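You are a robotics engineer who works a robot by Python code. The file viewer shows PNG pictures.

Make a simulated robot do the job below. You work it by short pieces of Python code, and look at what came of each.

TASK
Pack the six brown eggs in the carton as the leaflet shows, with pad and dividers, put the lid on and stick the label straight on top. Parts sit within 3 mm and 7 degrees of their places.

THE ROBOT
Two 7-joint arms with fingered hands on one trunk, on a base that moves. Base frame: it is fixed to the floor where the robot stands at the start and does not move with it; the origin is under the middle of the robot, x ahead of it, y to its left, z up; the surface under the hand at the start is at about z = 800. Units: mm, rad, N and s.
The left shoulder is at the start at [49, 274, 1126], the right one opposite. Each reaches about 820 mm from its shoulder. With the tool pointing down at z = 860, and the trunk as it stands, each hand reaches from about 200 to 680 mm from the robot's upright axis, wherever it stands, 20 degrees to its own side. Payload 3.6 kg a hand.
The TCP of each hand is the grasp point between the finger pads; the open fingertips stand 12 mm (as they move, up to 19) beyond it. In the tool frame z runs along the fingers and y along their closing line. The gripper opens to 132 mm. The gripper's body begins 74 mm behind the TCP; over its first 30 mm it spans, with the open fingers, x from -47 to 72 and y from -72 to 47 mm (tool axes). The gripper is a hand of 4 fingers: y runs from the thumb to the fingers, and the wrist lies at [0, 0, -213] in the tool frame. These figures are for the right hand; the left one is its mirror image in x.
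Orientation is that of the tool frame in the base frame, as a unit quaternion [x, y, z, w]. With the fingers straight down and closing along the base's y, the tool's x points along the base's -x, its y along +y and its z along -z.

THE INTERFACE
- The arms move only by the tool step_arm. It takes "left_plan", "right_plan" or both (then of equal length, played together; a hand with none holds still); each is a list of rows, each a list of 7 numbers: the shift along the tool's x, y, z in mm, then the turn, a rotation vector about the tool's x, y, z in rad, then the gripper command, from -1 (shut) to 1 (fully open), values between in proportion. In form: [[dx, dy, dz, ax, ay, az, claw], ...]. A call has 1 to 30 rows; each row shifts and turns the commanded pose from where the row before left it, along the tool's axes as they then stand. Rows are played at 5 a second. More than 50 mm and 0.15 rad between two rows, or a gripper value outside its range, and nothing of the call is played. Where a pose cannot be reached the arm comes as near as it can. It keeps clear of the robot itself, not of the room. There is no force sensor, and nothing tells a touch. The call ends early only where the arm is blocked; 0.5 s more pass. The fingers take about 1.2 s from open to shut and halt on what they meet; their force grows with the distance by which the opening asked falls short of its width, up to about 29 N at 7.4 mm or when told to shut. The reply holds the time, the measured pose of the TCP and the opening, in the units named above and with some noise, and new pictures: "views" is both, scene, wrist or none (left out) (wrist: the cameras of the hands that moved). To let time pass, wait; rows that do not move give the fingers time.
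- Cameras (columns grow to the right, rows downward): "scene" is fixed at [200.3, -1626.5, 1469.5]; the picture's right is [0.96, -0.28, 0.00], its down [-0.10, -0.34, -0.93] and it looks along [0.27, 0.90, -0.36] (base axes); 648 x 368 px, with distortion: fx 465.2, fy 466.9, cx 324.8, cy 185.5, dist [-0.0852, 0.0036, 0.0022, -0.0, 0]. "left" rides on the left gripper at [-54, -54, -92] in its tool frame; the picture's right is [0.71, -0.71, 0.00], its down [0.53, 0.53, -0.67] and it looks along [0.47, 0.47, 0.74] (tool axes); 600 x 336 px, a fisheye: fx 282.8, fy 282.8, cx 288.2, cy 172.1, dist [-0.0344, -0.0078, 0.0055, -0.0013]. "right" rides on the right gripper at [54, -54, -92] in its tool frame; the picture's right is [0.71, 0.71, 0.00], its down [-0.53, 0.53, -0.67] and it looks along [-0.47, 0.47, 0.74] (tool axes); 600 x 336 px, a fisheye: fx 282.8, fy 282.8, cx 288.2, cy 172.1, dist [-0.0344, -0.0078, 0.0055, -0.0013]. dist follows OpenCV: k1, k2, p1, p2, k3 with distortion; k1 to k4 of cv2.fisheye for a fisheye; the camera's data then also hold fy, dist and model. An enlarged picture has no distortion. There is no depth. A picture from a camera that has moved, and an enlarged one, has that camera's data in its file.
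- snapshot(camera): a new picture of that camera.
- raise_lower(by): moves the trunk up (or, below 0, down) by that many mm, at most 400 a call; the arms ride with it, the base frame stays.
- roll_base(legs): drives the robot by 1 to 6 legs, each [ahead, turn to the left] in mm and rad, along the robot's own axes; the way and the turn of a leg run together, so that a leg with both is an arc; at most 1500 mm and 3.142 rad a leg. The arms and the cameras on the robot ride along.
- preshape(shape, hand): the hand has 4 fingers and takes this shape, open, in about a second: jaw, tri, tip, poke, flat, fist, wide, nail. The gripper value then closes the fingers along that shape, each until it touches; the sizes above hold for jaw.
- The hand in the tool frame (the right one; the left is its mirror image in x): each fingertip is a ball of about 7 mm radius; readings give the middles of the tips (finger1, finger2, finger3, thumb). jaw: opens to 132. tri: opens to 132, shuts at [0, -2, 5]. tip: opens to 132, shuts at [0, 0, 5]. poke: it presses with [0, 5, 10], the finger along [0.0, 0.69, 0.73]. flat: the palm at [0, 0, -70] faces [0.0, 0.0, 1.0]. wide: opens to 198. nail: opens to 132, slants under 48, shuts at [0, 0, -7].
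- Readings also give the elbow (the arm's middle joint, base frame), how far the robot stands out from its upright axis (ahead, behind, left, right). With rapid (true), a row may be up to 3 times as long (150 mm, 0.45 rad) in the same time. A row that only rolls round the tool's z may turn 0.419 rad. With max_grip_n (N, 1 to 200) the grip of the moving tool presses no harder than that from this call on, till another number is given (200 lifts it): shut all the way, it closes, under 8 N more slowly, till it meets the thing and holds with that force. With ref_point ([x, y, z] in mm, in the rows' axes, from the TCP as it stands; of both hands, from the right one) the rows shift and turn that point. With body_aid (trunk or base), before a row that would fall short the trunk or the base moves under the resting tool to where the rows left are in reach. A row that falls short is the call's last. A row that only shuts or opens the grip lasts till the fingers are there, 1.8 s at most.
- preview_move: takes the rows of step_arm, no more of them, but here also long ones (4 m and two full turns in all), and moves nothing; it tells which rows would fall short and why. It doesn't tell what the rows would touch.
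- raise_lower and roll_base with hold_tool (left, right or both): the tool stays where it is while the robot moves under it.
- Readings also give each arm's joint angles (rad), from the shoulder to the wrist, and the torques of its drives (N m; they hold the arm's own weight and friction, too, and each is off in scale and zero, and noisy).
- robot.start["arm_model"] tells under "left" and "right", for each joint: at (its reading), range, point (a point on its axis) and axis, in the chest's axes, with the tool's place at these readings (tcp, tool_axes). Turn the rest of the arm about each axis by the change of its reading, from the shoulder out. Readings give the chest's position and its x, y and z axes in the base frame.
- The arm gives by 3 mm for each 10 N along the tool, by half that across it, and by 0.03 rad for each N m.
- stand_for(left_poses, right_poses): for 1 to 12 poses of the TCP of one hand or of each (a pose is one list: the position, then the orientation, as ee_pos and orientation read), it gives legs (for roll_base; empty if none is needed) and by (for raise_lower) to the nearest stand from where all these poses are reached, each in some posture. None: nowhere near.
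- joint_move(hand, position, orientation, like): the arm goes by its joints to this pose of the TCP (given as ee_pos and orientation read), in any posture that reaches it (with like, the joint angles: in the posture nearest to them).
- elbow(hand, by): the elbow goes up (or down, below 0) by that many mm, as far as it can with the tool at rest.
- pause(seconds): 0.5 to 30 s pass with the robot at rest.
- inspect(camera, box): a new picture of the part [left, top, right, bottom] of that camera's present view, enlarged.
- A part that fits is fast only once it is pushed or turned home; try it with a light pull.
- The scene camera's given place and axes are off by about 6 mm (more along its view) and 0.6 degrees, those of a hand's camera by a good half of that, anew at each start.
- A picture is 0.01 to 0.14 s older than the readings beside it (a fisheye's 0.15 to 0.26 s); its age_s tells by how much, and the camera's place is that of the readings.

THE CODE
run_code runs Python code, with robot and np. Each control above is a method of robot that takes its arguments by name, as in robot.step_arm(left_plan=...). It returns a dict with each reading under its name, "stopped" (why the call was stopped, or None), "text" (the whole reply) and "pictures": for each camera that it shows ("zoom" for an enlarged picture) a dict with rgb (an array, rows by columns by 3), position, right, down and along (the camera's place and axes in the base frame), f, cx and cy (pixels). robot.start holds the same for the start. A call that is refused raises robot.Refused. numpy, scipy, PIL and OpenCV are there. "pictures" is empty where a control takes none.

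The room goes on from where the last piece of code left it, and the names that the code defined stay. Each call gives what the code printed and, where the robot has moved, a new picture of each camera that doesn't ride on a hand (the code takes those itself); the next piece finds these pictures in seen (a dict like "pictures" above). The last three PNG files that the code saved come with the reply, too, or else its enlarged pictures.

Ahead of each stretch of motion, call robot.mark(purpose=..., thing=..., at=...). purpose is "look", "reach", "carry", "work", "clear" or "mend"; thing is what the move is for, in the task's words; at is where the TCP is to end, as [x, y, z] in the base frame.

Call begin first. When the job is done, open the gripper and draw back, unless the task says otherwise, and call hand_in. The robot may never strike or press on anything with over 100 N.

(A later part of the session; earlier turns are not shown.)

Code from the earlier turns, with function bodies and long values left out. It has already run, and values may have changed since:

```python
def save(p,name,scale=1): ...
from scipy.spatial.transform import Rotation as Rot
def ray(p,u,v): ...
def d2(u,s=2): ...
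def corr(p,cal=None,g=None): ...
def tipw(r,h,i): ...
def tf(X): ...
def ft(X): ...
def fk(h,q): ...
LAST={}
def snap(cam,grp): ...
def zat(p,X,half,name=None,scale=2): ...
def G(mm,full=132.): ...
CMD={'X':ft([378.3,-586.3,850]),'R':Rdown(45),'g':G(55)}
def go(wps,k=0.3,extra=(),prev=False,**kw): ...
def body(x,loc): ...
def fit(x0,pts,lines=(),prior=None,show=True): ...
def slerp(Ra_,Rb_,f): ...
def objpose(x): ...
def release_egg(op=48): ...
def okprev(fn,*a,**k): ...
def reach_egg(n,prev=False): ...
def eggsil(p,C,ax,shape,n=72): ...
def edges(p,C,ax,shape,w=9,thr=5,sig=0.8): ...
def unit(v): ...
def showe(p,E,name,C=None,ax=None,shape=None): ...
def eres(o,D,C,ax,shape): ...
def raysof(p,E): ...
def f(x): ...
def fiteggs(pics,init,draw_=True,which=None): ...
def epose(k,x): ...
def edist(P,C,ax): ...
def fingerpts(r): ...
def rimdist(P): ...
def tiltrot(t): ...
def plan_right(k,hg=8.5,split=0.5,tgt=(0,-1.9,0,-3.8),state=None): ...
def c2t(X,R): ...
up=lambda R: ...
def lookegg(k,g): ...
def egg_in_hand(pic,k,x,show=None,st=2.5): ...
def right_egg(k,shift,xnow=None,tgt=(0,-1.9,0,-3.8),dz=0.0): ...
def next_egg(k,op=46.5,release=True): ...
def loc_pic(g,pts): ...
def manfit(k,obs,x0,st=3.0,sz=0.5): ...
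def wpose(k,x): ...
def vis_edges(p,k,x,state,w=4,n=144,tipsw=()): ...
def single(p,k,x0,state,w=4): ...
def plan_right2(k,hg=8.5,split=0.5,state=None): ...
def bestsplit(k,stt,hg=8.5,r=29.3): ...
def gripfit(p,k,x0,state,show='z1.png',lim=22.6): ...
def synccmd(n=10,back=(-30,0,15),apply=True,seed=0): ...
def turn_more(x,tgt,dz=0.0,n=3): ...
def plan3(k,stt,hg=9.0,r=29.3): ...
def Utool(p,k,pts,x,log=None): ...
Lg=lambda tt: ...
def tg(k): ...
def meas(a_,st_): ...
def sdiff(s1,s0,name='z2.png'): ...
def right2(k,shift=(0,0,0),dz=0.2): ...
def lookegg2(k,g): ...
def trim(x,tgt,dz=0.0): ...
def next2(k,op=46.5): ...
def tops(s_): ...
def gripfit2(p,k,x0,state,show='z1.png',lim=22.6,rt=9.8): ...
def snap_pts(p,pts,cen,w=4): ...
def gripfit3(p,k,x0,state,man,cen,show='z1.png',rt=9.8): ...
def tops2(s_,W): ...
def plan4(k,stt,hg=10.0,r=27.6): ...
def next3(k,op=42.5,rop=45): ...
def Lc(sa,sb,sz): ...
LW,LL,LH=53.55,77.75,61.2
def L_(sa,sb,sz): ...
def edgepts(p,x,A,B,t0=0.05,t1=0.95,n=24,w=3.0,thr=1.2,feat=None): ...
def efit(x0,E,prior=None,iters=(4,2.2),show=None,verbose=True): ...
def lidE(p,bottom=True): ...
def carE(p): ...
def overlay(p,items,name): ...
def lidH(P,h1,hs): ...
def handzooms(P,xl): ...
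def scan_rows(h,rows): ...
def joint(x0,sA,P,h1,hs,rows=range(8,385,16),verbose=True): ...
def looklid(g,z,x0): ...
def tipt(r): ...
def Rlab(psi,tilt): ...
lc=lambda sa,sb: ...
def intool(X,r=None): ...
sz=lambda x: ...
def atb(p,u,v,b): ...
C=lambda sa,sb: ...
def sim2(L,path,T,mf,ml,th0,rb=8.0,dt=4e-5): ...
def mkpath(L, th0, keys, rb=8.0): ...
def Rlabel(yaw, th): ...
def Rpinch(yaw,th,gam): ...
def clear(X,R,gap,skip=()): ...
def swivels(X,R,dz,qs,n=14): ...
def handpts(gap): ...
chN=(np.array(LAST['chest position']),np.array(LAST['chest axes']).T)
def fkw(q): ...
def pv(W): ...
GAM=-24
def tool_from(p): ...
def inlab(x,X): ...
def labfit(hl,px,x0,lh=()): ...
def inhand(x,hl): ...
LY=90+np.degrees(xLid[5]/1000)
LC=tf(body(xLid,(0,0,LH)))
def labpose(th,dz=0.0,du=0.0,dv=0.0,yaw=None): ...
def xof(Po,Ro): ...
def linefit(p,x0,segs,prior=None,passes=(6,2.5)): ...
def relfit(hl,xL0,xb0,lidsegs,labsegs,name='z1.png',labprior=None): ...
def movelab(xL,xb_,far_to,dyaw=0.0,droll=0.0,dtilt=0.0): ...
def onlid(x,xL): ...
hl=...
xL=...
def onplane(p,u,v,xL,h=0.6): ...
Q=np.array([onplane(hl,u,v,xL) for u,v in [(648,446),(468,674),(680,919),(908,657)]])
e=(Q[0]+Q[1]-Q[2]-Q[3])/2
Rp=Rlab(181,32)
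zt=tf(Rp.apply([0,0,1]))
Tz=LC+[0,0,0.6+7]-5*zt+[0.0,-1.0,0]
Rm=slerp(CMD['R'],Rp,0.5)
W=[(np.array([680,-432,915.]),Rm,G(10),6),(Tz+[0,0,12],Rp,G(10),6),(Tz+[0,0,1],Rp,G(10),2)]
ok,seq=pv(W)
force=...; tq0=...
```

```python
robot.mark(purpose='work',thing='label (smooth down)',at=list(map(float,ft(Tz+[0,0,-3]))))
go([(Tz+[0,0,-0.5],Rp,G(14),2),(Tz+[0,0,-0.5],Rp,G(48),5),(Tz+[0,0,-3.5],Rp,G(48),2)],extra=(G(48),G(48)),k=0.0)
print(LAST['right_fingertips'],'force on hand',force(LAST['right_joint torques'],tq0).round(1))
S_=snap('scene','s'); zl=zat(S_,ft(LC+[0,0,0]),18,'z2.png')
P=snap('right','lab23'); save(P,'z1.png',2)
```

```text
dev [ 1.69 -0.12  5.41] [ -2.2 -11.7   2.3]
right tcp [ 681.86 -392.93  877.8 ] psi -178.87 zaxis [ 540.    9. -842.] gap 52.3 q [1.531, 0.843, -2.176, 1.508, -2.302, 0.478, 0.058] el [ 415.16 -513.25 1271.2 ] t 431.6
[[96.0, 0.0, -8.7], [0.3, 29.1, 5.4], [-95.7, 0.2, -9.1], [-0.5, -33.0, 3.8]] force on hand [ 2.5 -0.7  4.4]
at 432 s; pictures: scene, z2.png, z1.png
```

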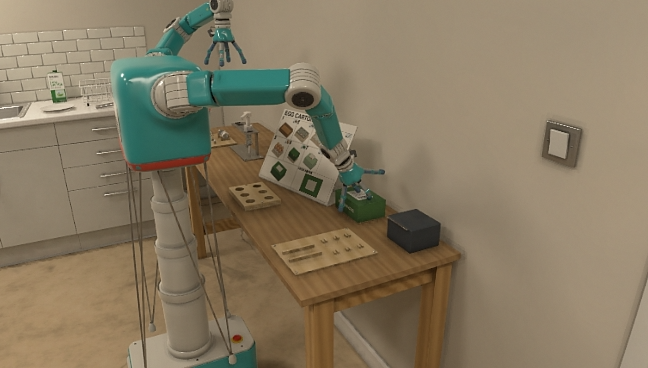

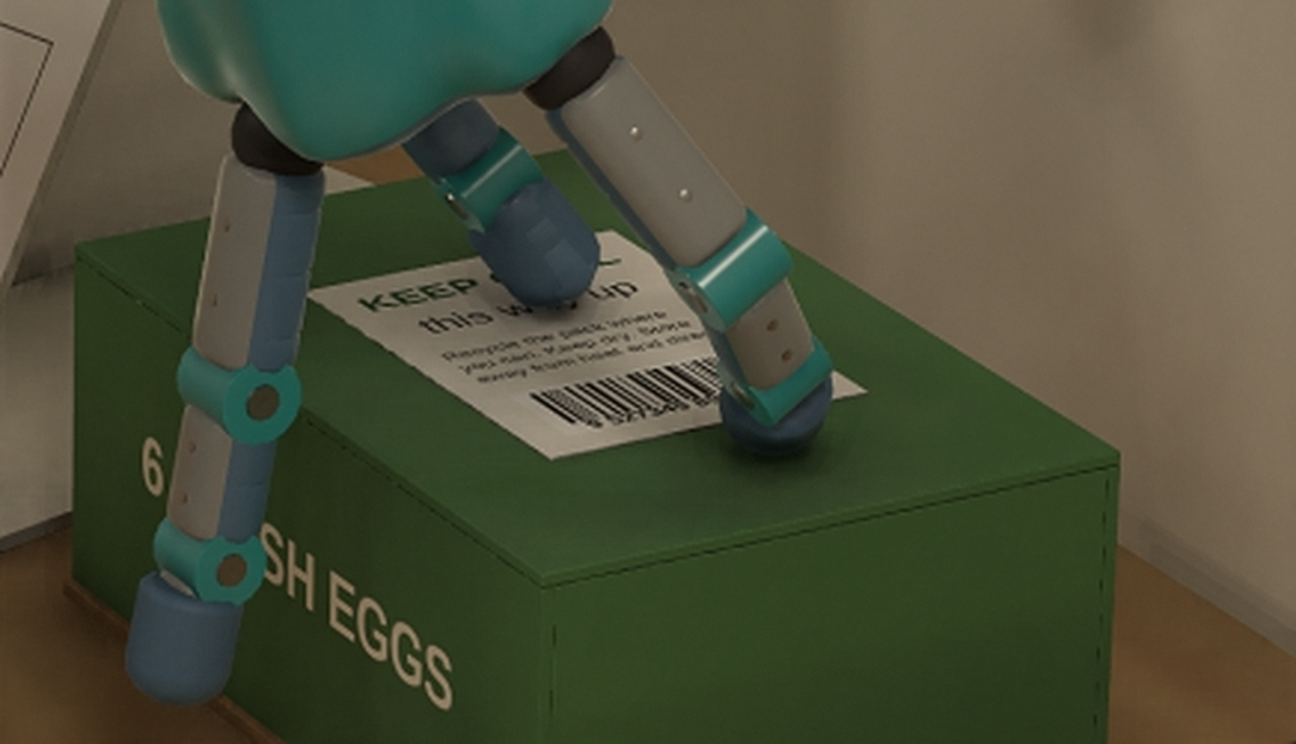

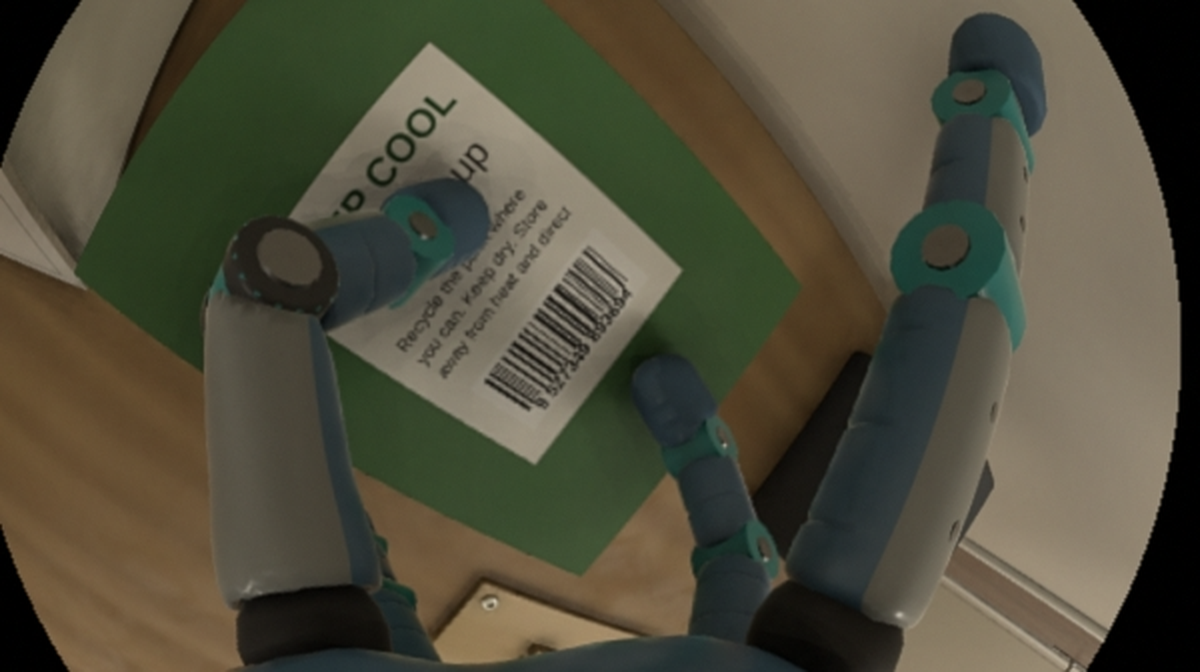

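```python
robot.mark(purpose='clear',thing='label',at=list(map(float,ft(Tz+[-12,0,55]))))
W=[(Tz+[0.5,0,10],Rp,G(48),3),(Tz+[-12,0,55],Rp,G(90),4)]
ok,seq=pv(W); print(ok)
if ok=='OK':
    go(W,extra=(G(90),G(90)),k=0.3)
    P=snap('right','fin1'); hl=zat(P,ft(LC+[0,20,0]),150,'z1.png')
    S_=snap('scene','s'); zl=zat(S_,ft([683,-372,835]),22,'z2.png')
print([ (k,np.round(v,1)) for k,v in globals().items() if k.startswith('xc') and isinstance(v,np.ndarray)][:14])
```

```text
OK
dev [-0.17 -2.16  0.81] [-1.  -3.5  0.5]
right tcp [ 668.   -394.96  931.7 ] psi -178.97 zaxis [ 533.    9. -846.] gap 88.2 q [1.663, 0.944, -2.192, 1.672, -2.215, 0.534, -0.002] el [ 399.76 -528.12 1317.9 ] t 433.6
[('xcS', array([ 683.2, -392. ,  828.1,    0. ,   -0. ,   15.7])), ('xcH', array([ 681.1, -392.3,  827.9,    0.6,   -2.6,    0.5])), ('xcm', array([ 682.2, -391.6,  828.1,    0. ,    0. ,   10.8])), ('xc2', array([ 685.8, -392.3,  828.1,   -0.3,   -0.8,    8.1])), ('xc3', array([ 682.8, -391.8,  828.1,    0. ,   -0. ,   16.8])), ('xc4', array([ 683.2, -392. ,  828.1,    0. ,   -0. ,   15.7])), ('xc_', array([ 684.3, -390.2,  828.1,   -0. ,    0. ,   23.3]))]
at 434 s; pictures: scene, z1.png, z2.png
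```

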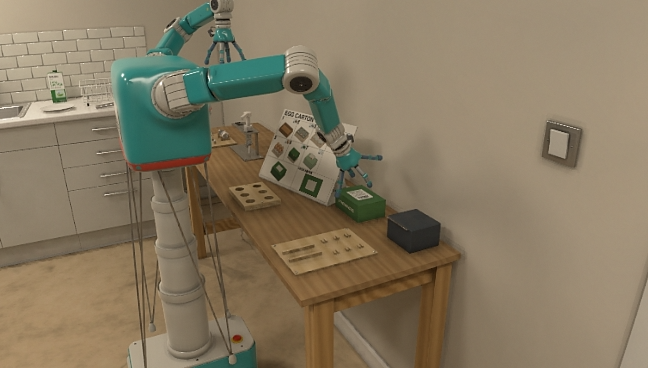

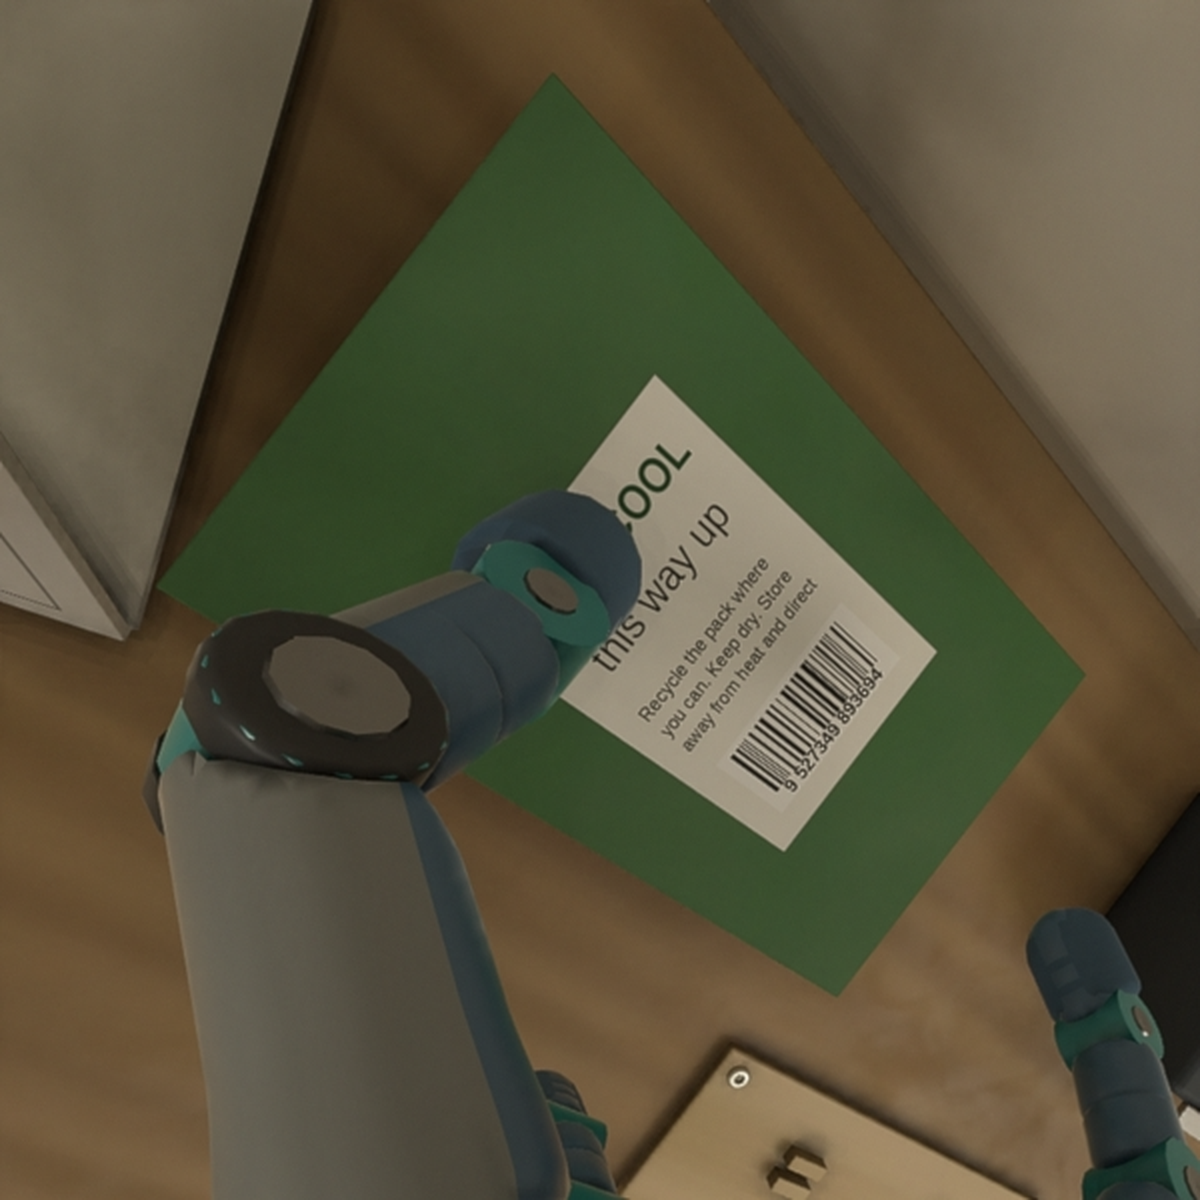

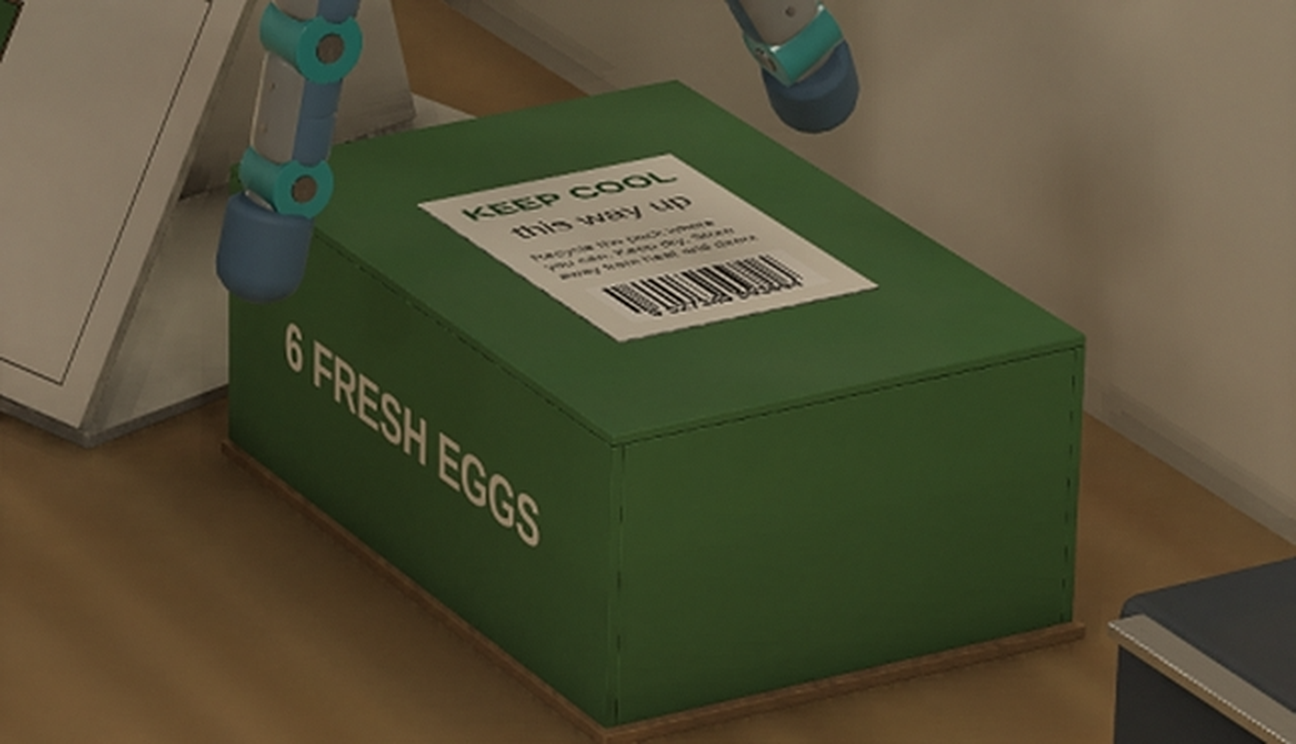

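```python
xF=fit(xL+[0,20,0,0,0,0],[(hl,554,72,L_(1,1,1)),(hl,157,585,L_(-1,1,1)),(hl,838,997,L_(-1,-1,1)),(hl,1086,674,L_(1,-1,1))],prior=lambda x:[(x[3]-1)/4,(x[4]+3)/4])
Q=np.array([onplane(hl,u,v,xF) for u,v in [(655,374),(785,852),(937,652)]]); print(Q.round(2),'centre',((Q[0]+Q[1])/2).round(2)); e=Q[0]-Q[2]; print('yaw',np.degrees(np.arctan2(-e[0],e[1])).round(2))
xFs=fit(xF,[(zl,676,80,L_(1,1,1)),(zl,1086,336,L_(1,-1,1)),(zl,612,434,L_(-1,-1,1)),(zl,229,166,L_(-1,1,1)),(zl,608,727,L_(-1,-1,0)),(zl,1073,622,L_(1,-1,0)),(zl,229,439,L_(-1,1,0))],prior=lambda x:[(x[3]-1)/2,(x[4]+3)/2,(x[2]-802.85)/.2])
Q=np.array([onplane(zl,u,v,xFs) for u,v in [(671,154),(417,204),(617,342),(878,286)]]); print('scene label',Q.round(1),Q.mean(0).round(2))
zA=zat(S_,body(xFs,(0,-LL,0)),9,'z1.png'); zB=zat(S_,body(xFs,(-LW,0,0)),11,'z2.png')
p0=dict(robot.start['pictures']['scene']); p0['cam']='scene'; p0['grp']='s'
from PIL import Image
a=Image.fromarray(p0['rgb']).crop((320,170,420,240)).resize((700,490),Image.LANCZOS); b=Image.fromarray(S_['rgb']).crop((320,170,420,240)).resize((700,490),Image.LANCZOS)
im=Image.new('RGB',(1400,490)); im.paste(a,(0,0)); im.paste(b,(700,0)); im.save('z3.png')
```

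```text
fit [ 679.92 -374.11  802.83    0.15   -1.43   -2.25] 
 res [-0.  -0.4  0.3  0.4 -0.5 -0.2  0.1  0.4 -0.2  0.4] 
 sd [0.28 0.23 0.43 3.66 4.06 2.27]
[[ 29.54  40.38]
 [-30.11 -40.37]
 [ 29.83 -39.81]] centre [-0.29  0.  ]
yaw 0.21
fit [ 680.72 -375.01  802.9     0.95   -2.61    2.07] 
 res [-0.2  0.6 -0.6 -0.   1.1  1.5  1.   0.7 -0.4 -0.1 -0.9 -1.6  0.4 -0.5 -0.   0.2  0.2] 
 sd [0.4  0.61 0.21 1.66 1.85 2.69]
scene label [[ 30.4  41.1]
 [-29.9  41.2]
 [-30.2 -39.4]
 [ 30.4 -38.8]] [0.17 1.02]
at 434 s; pictures: z1.png, z2.png, z3.png
```

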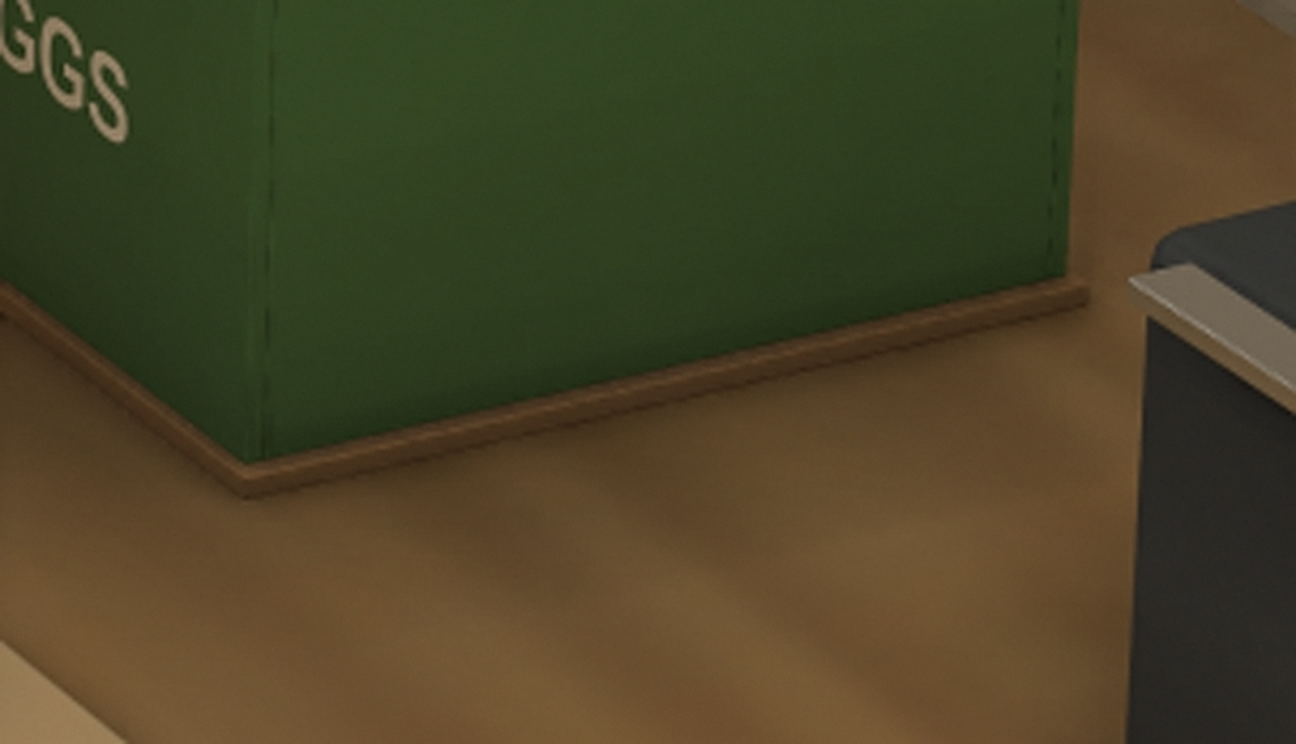

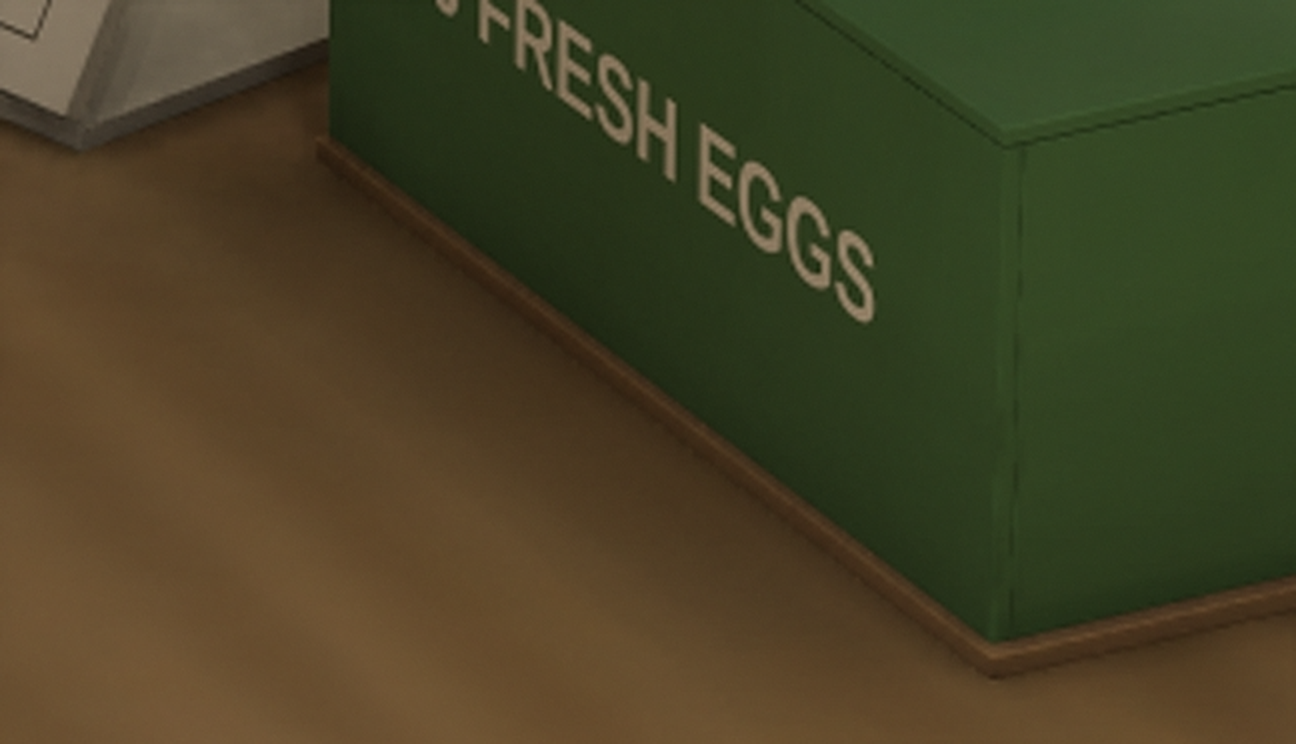

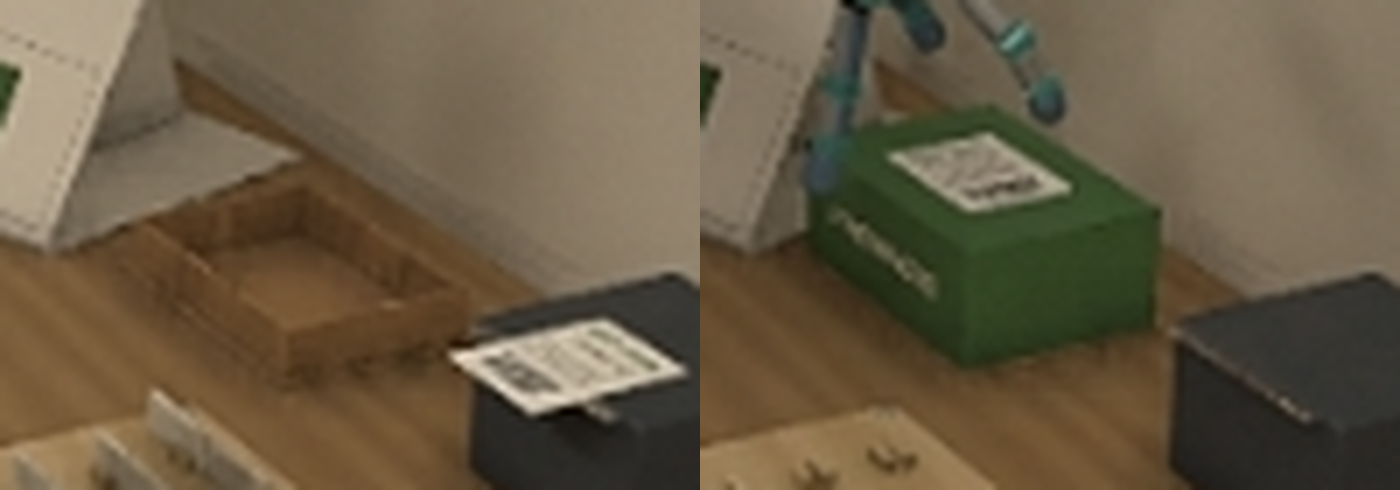

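```python
E=np.array([570,-400,1010.])
W=[(E,CMD['R'],1.0,6)]
ok,seq=pv(W); print(ok,[min(clear(tf(X),R,132).values()) for X,R,_ in seq])
robot.mark(purpose='clear',thing='packed carton',at=list(map(float,ft(E))))
if ok=='OK':
    go(W,extra=(1.0,),k=0.3)
    S_=snap('scene','s'); zl=zat(S_,ft([640,-400,840]),62,'z1.png'); z2=zat(S_,ft([681,-375,835]),22,'z2.png')
```

```text
OK [53, 73, 94, 115, 132, 141]
dev [-1.43  0.75 -0.1 ] [-1.  -6.3  0.2]
right tcp [ 568.57 -399.25 1009.9 ] psi -178.98 zaxis [ 536.    8. -844.] gap 131.9 q [1.798, 1.26, -2.147, 2.171, -2.307, 0.778, 0.056] el [ 331.62 -593.02 1372.4 ] t 435.2
at 435 s; pictures: scene, z1.png, z2.png
```

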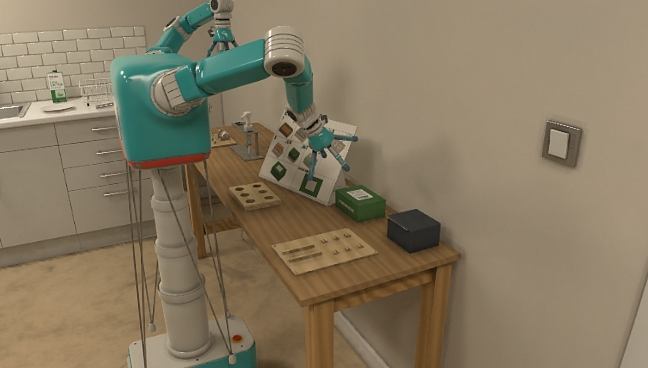

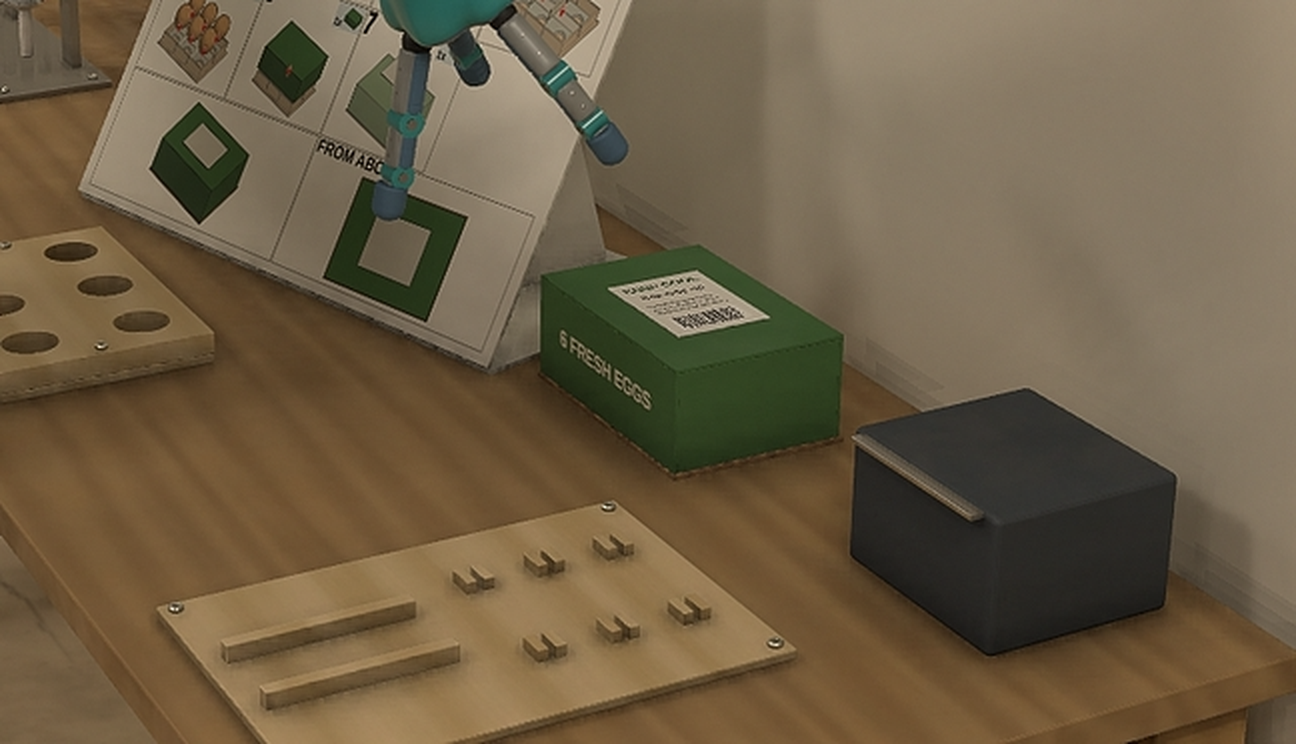

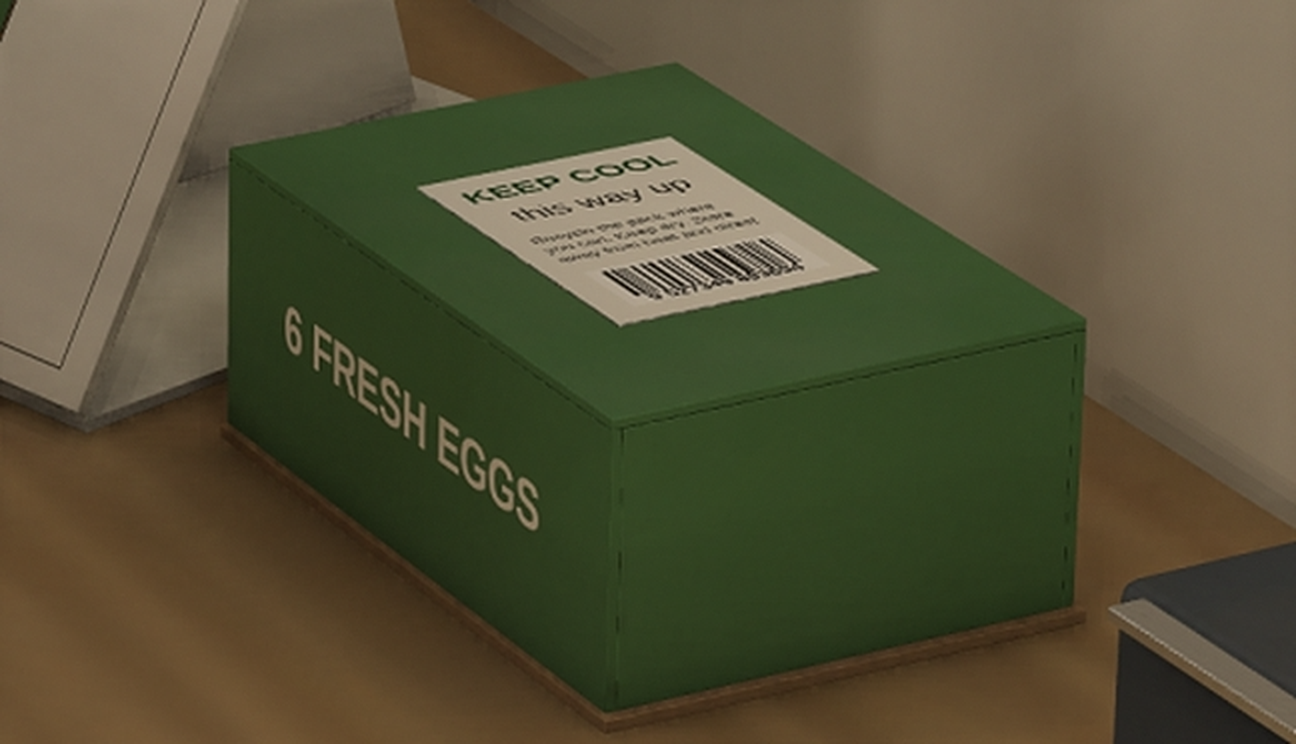

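Request:
hand_in()

```text
Handed in.
```

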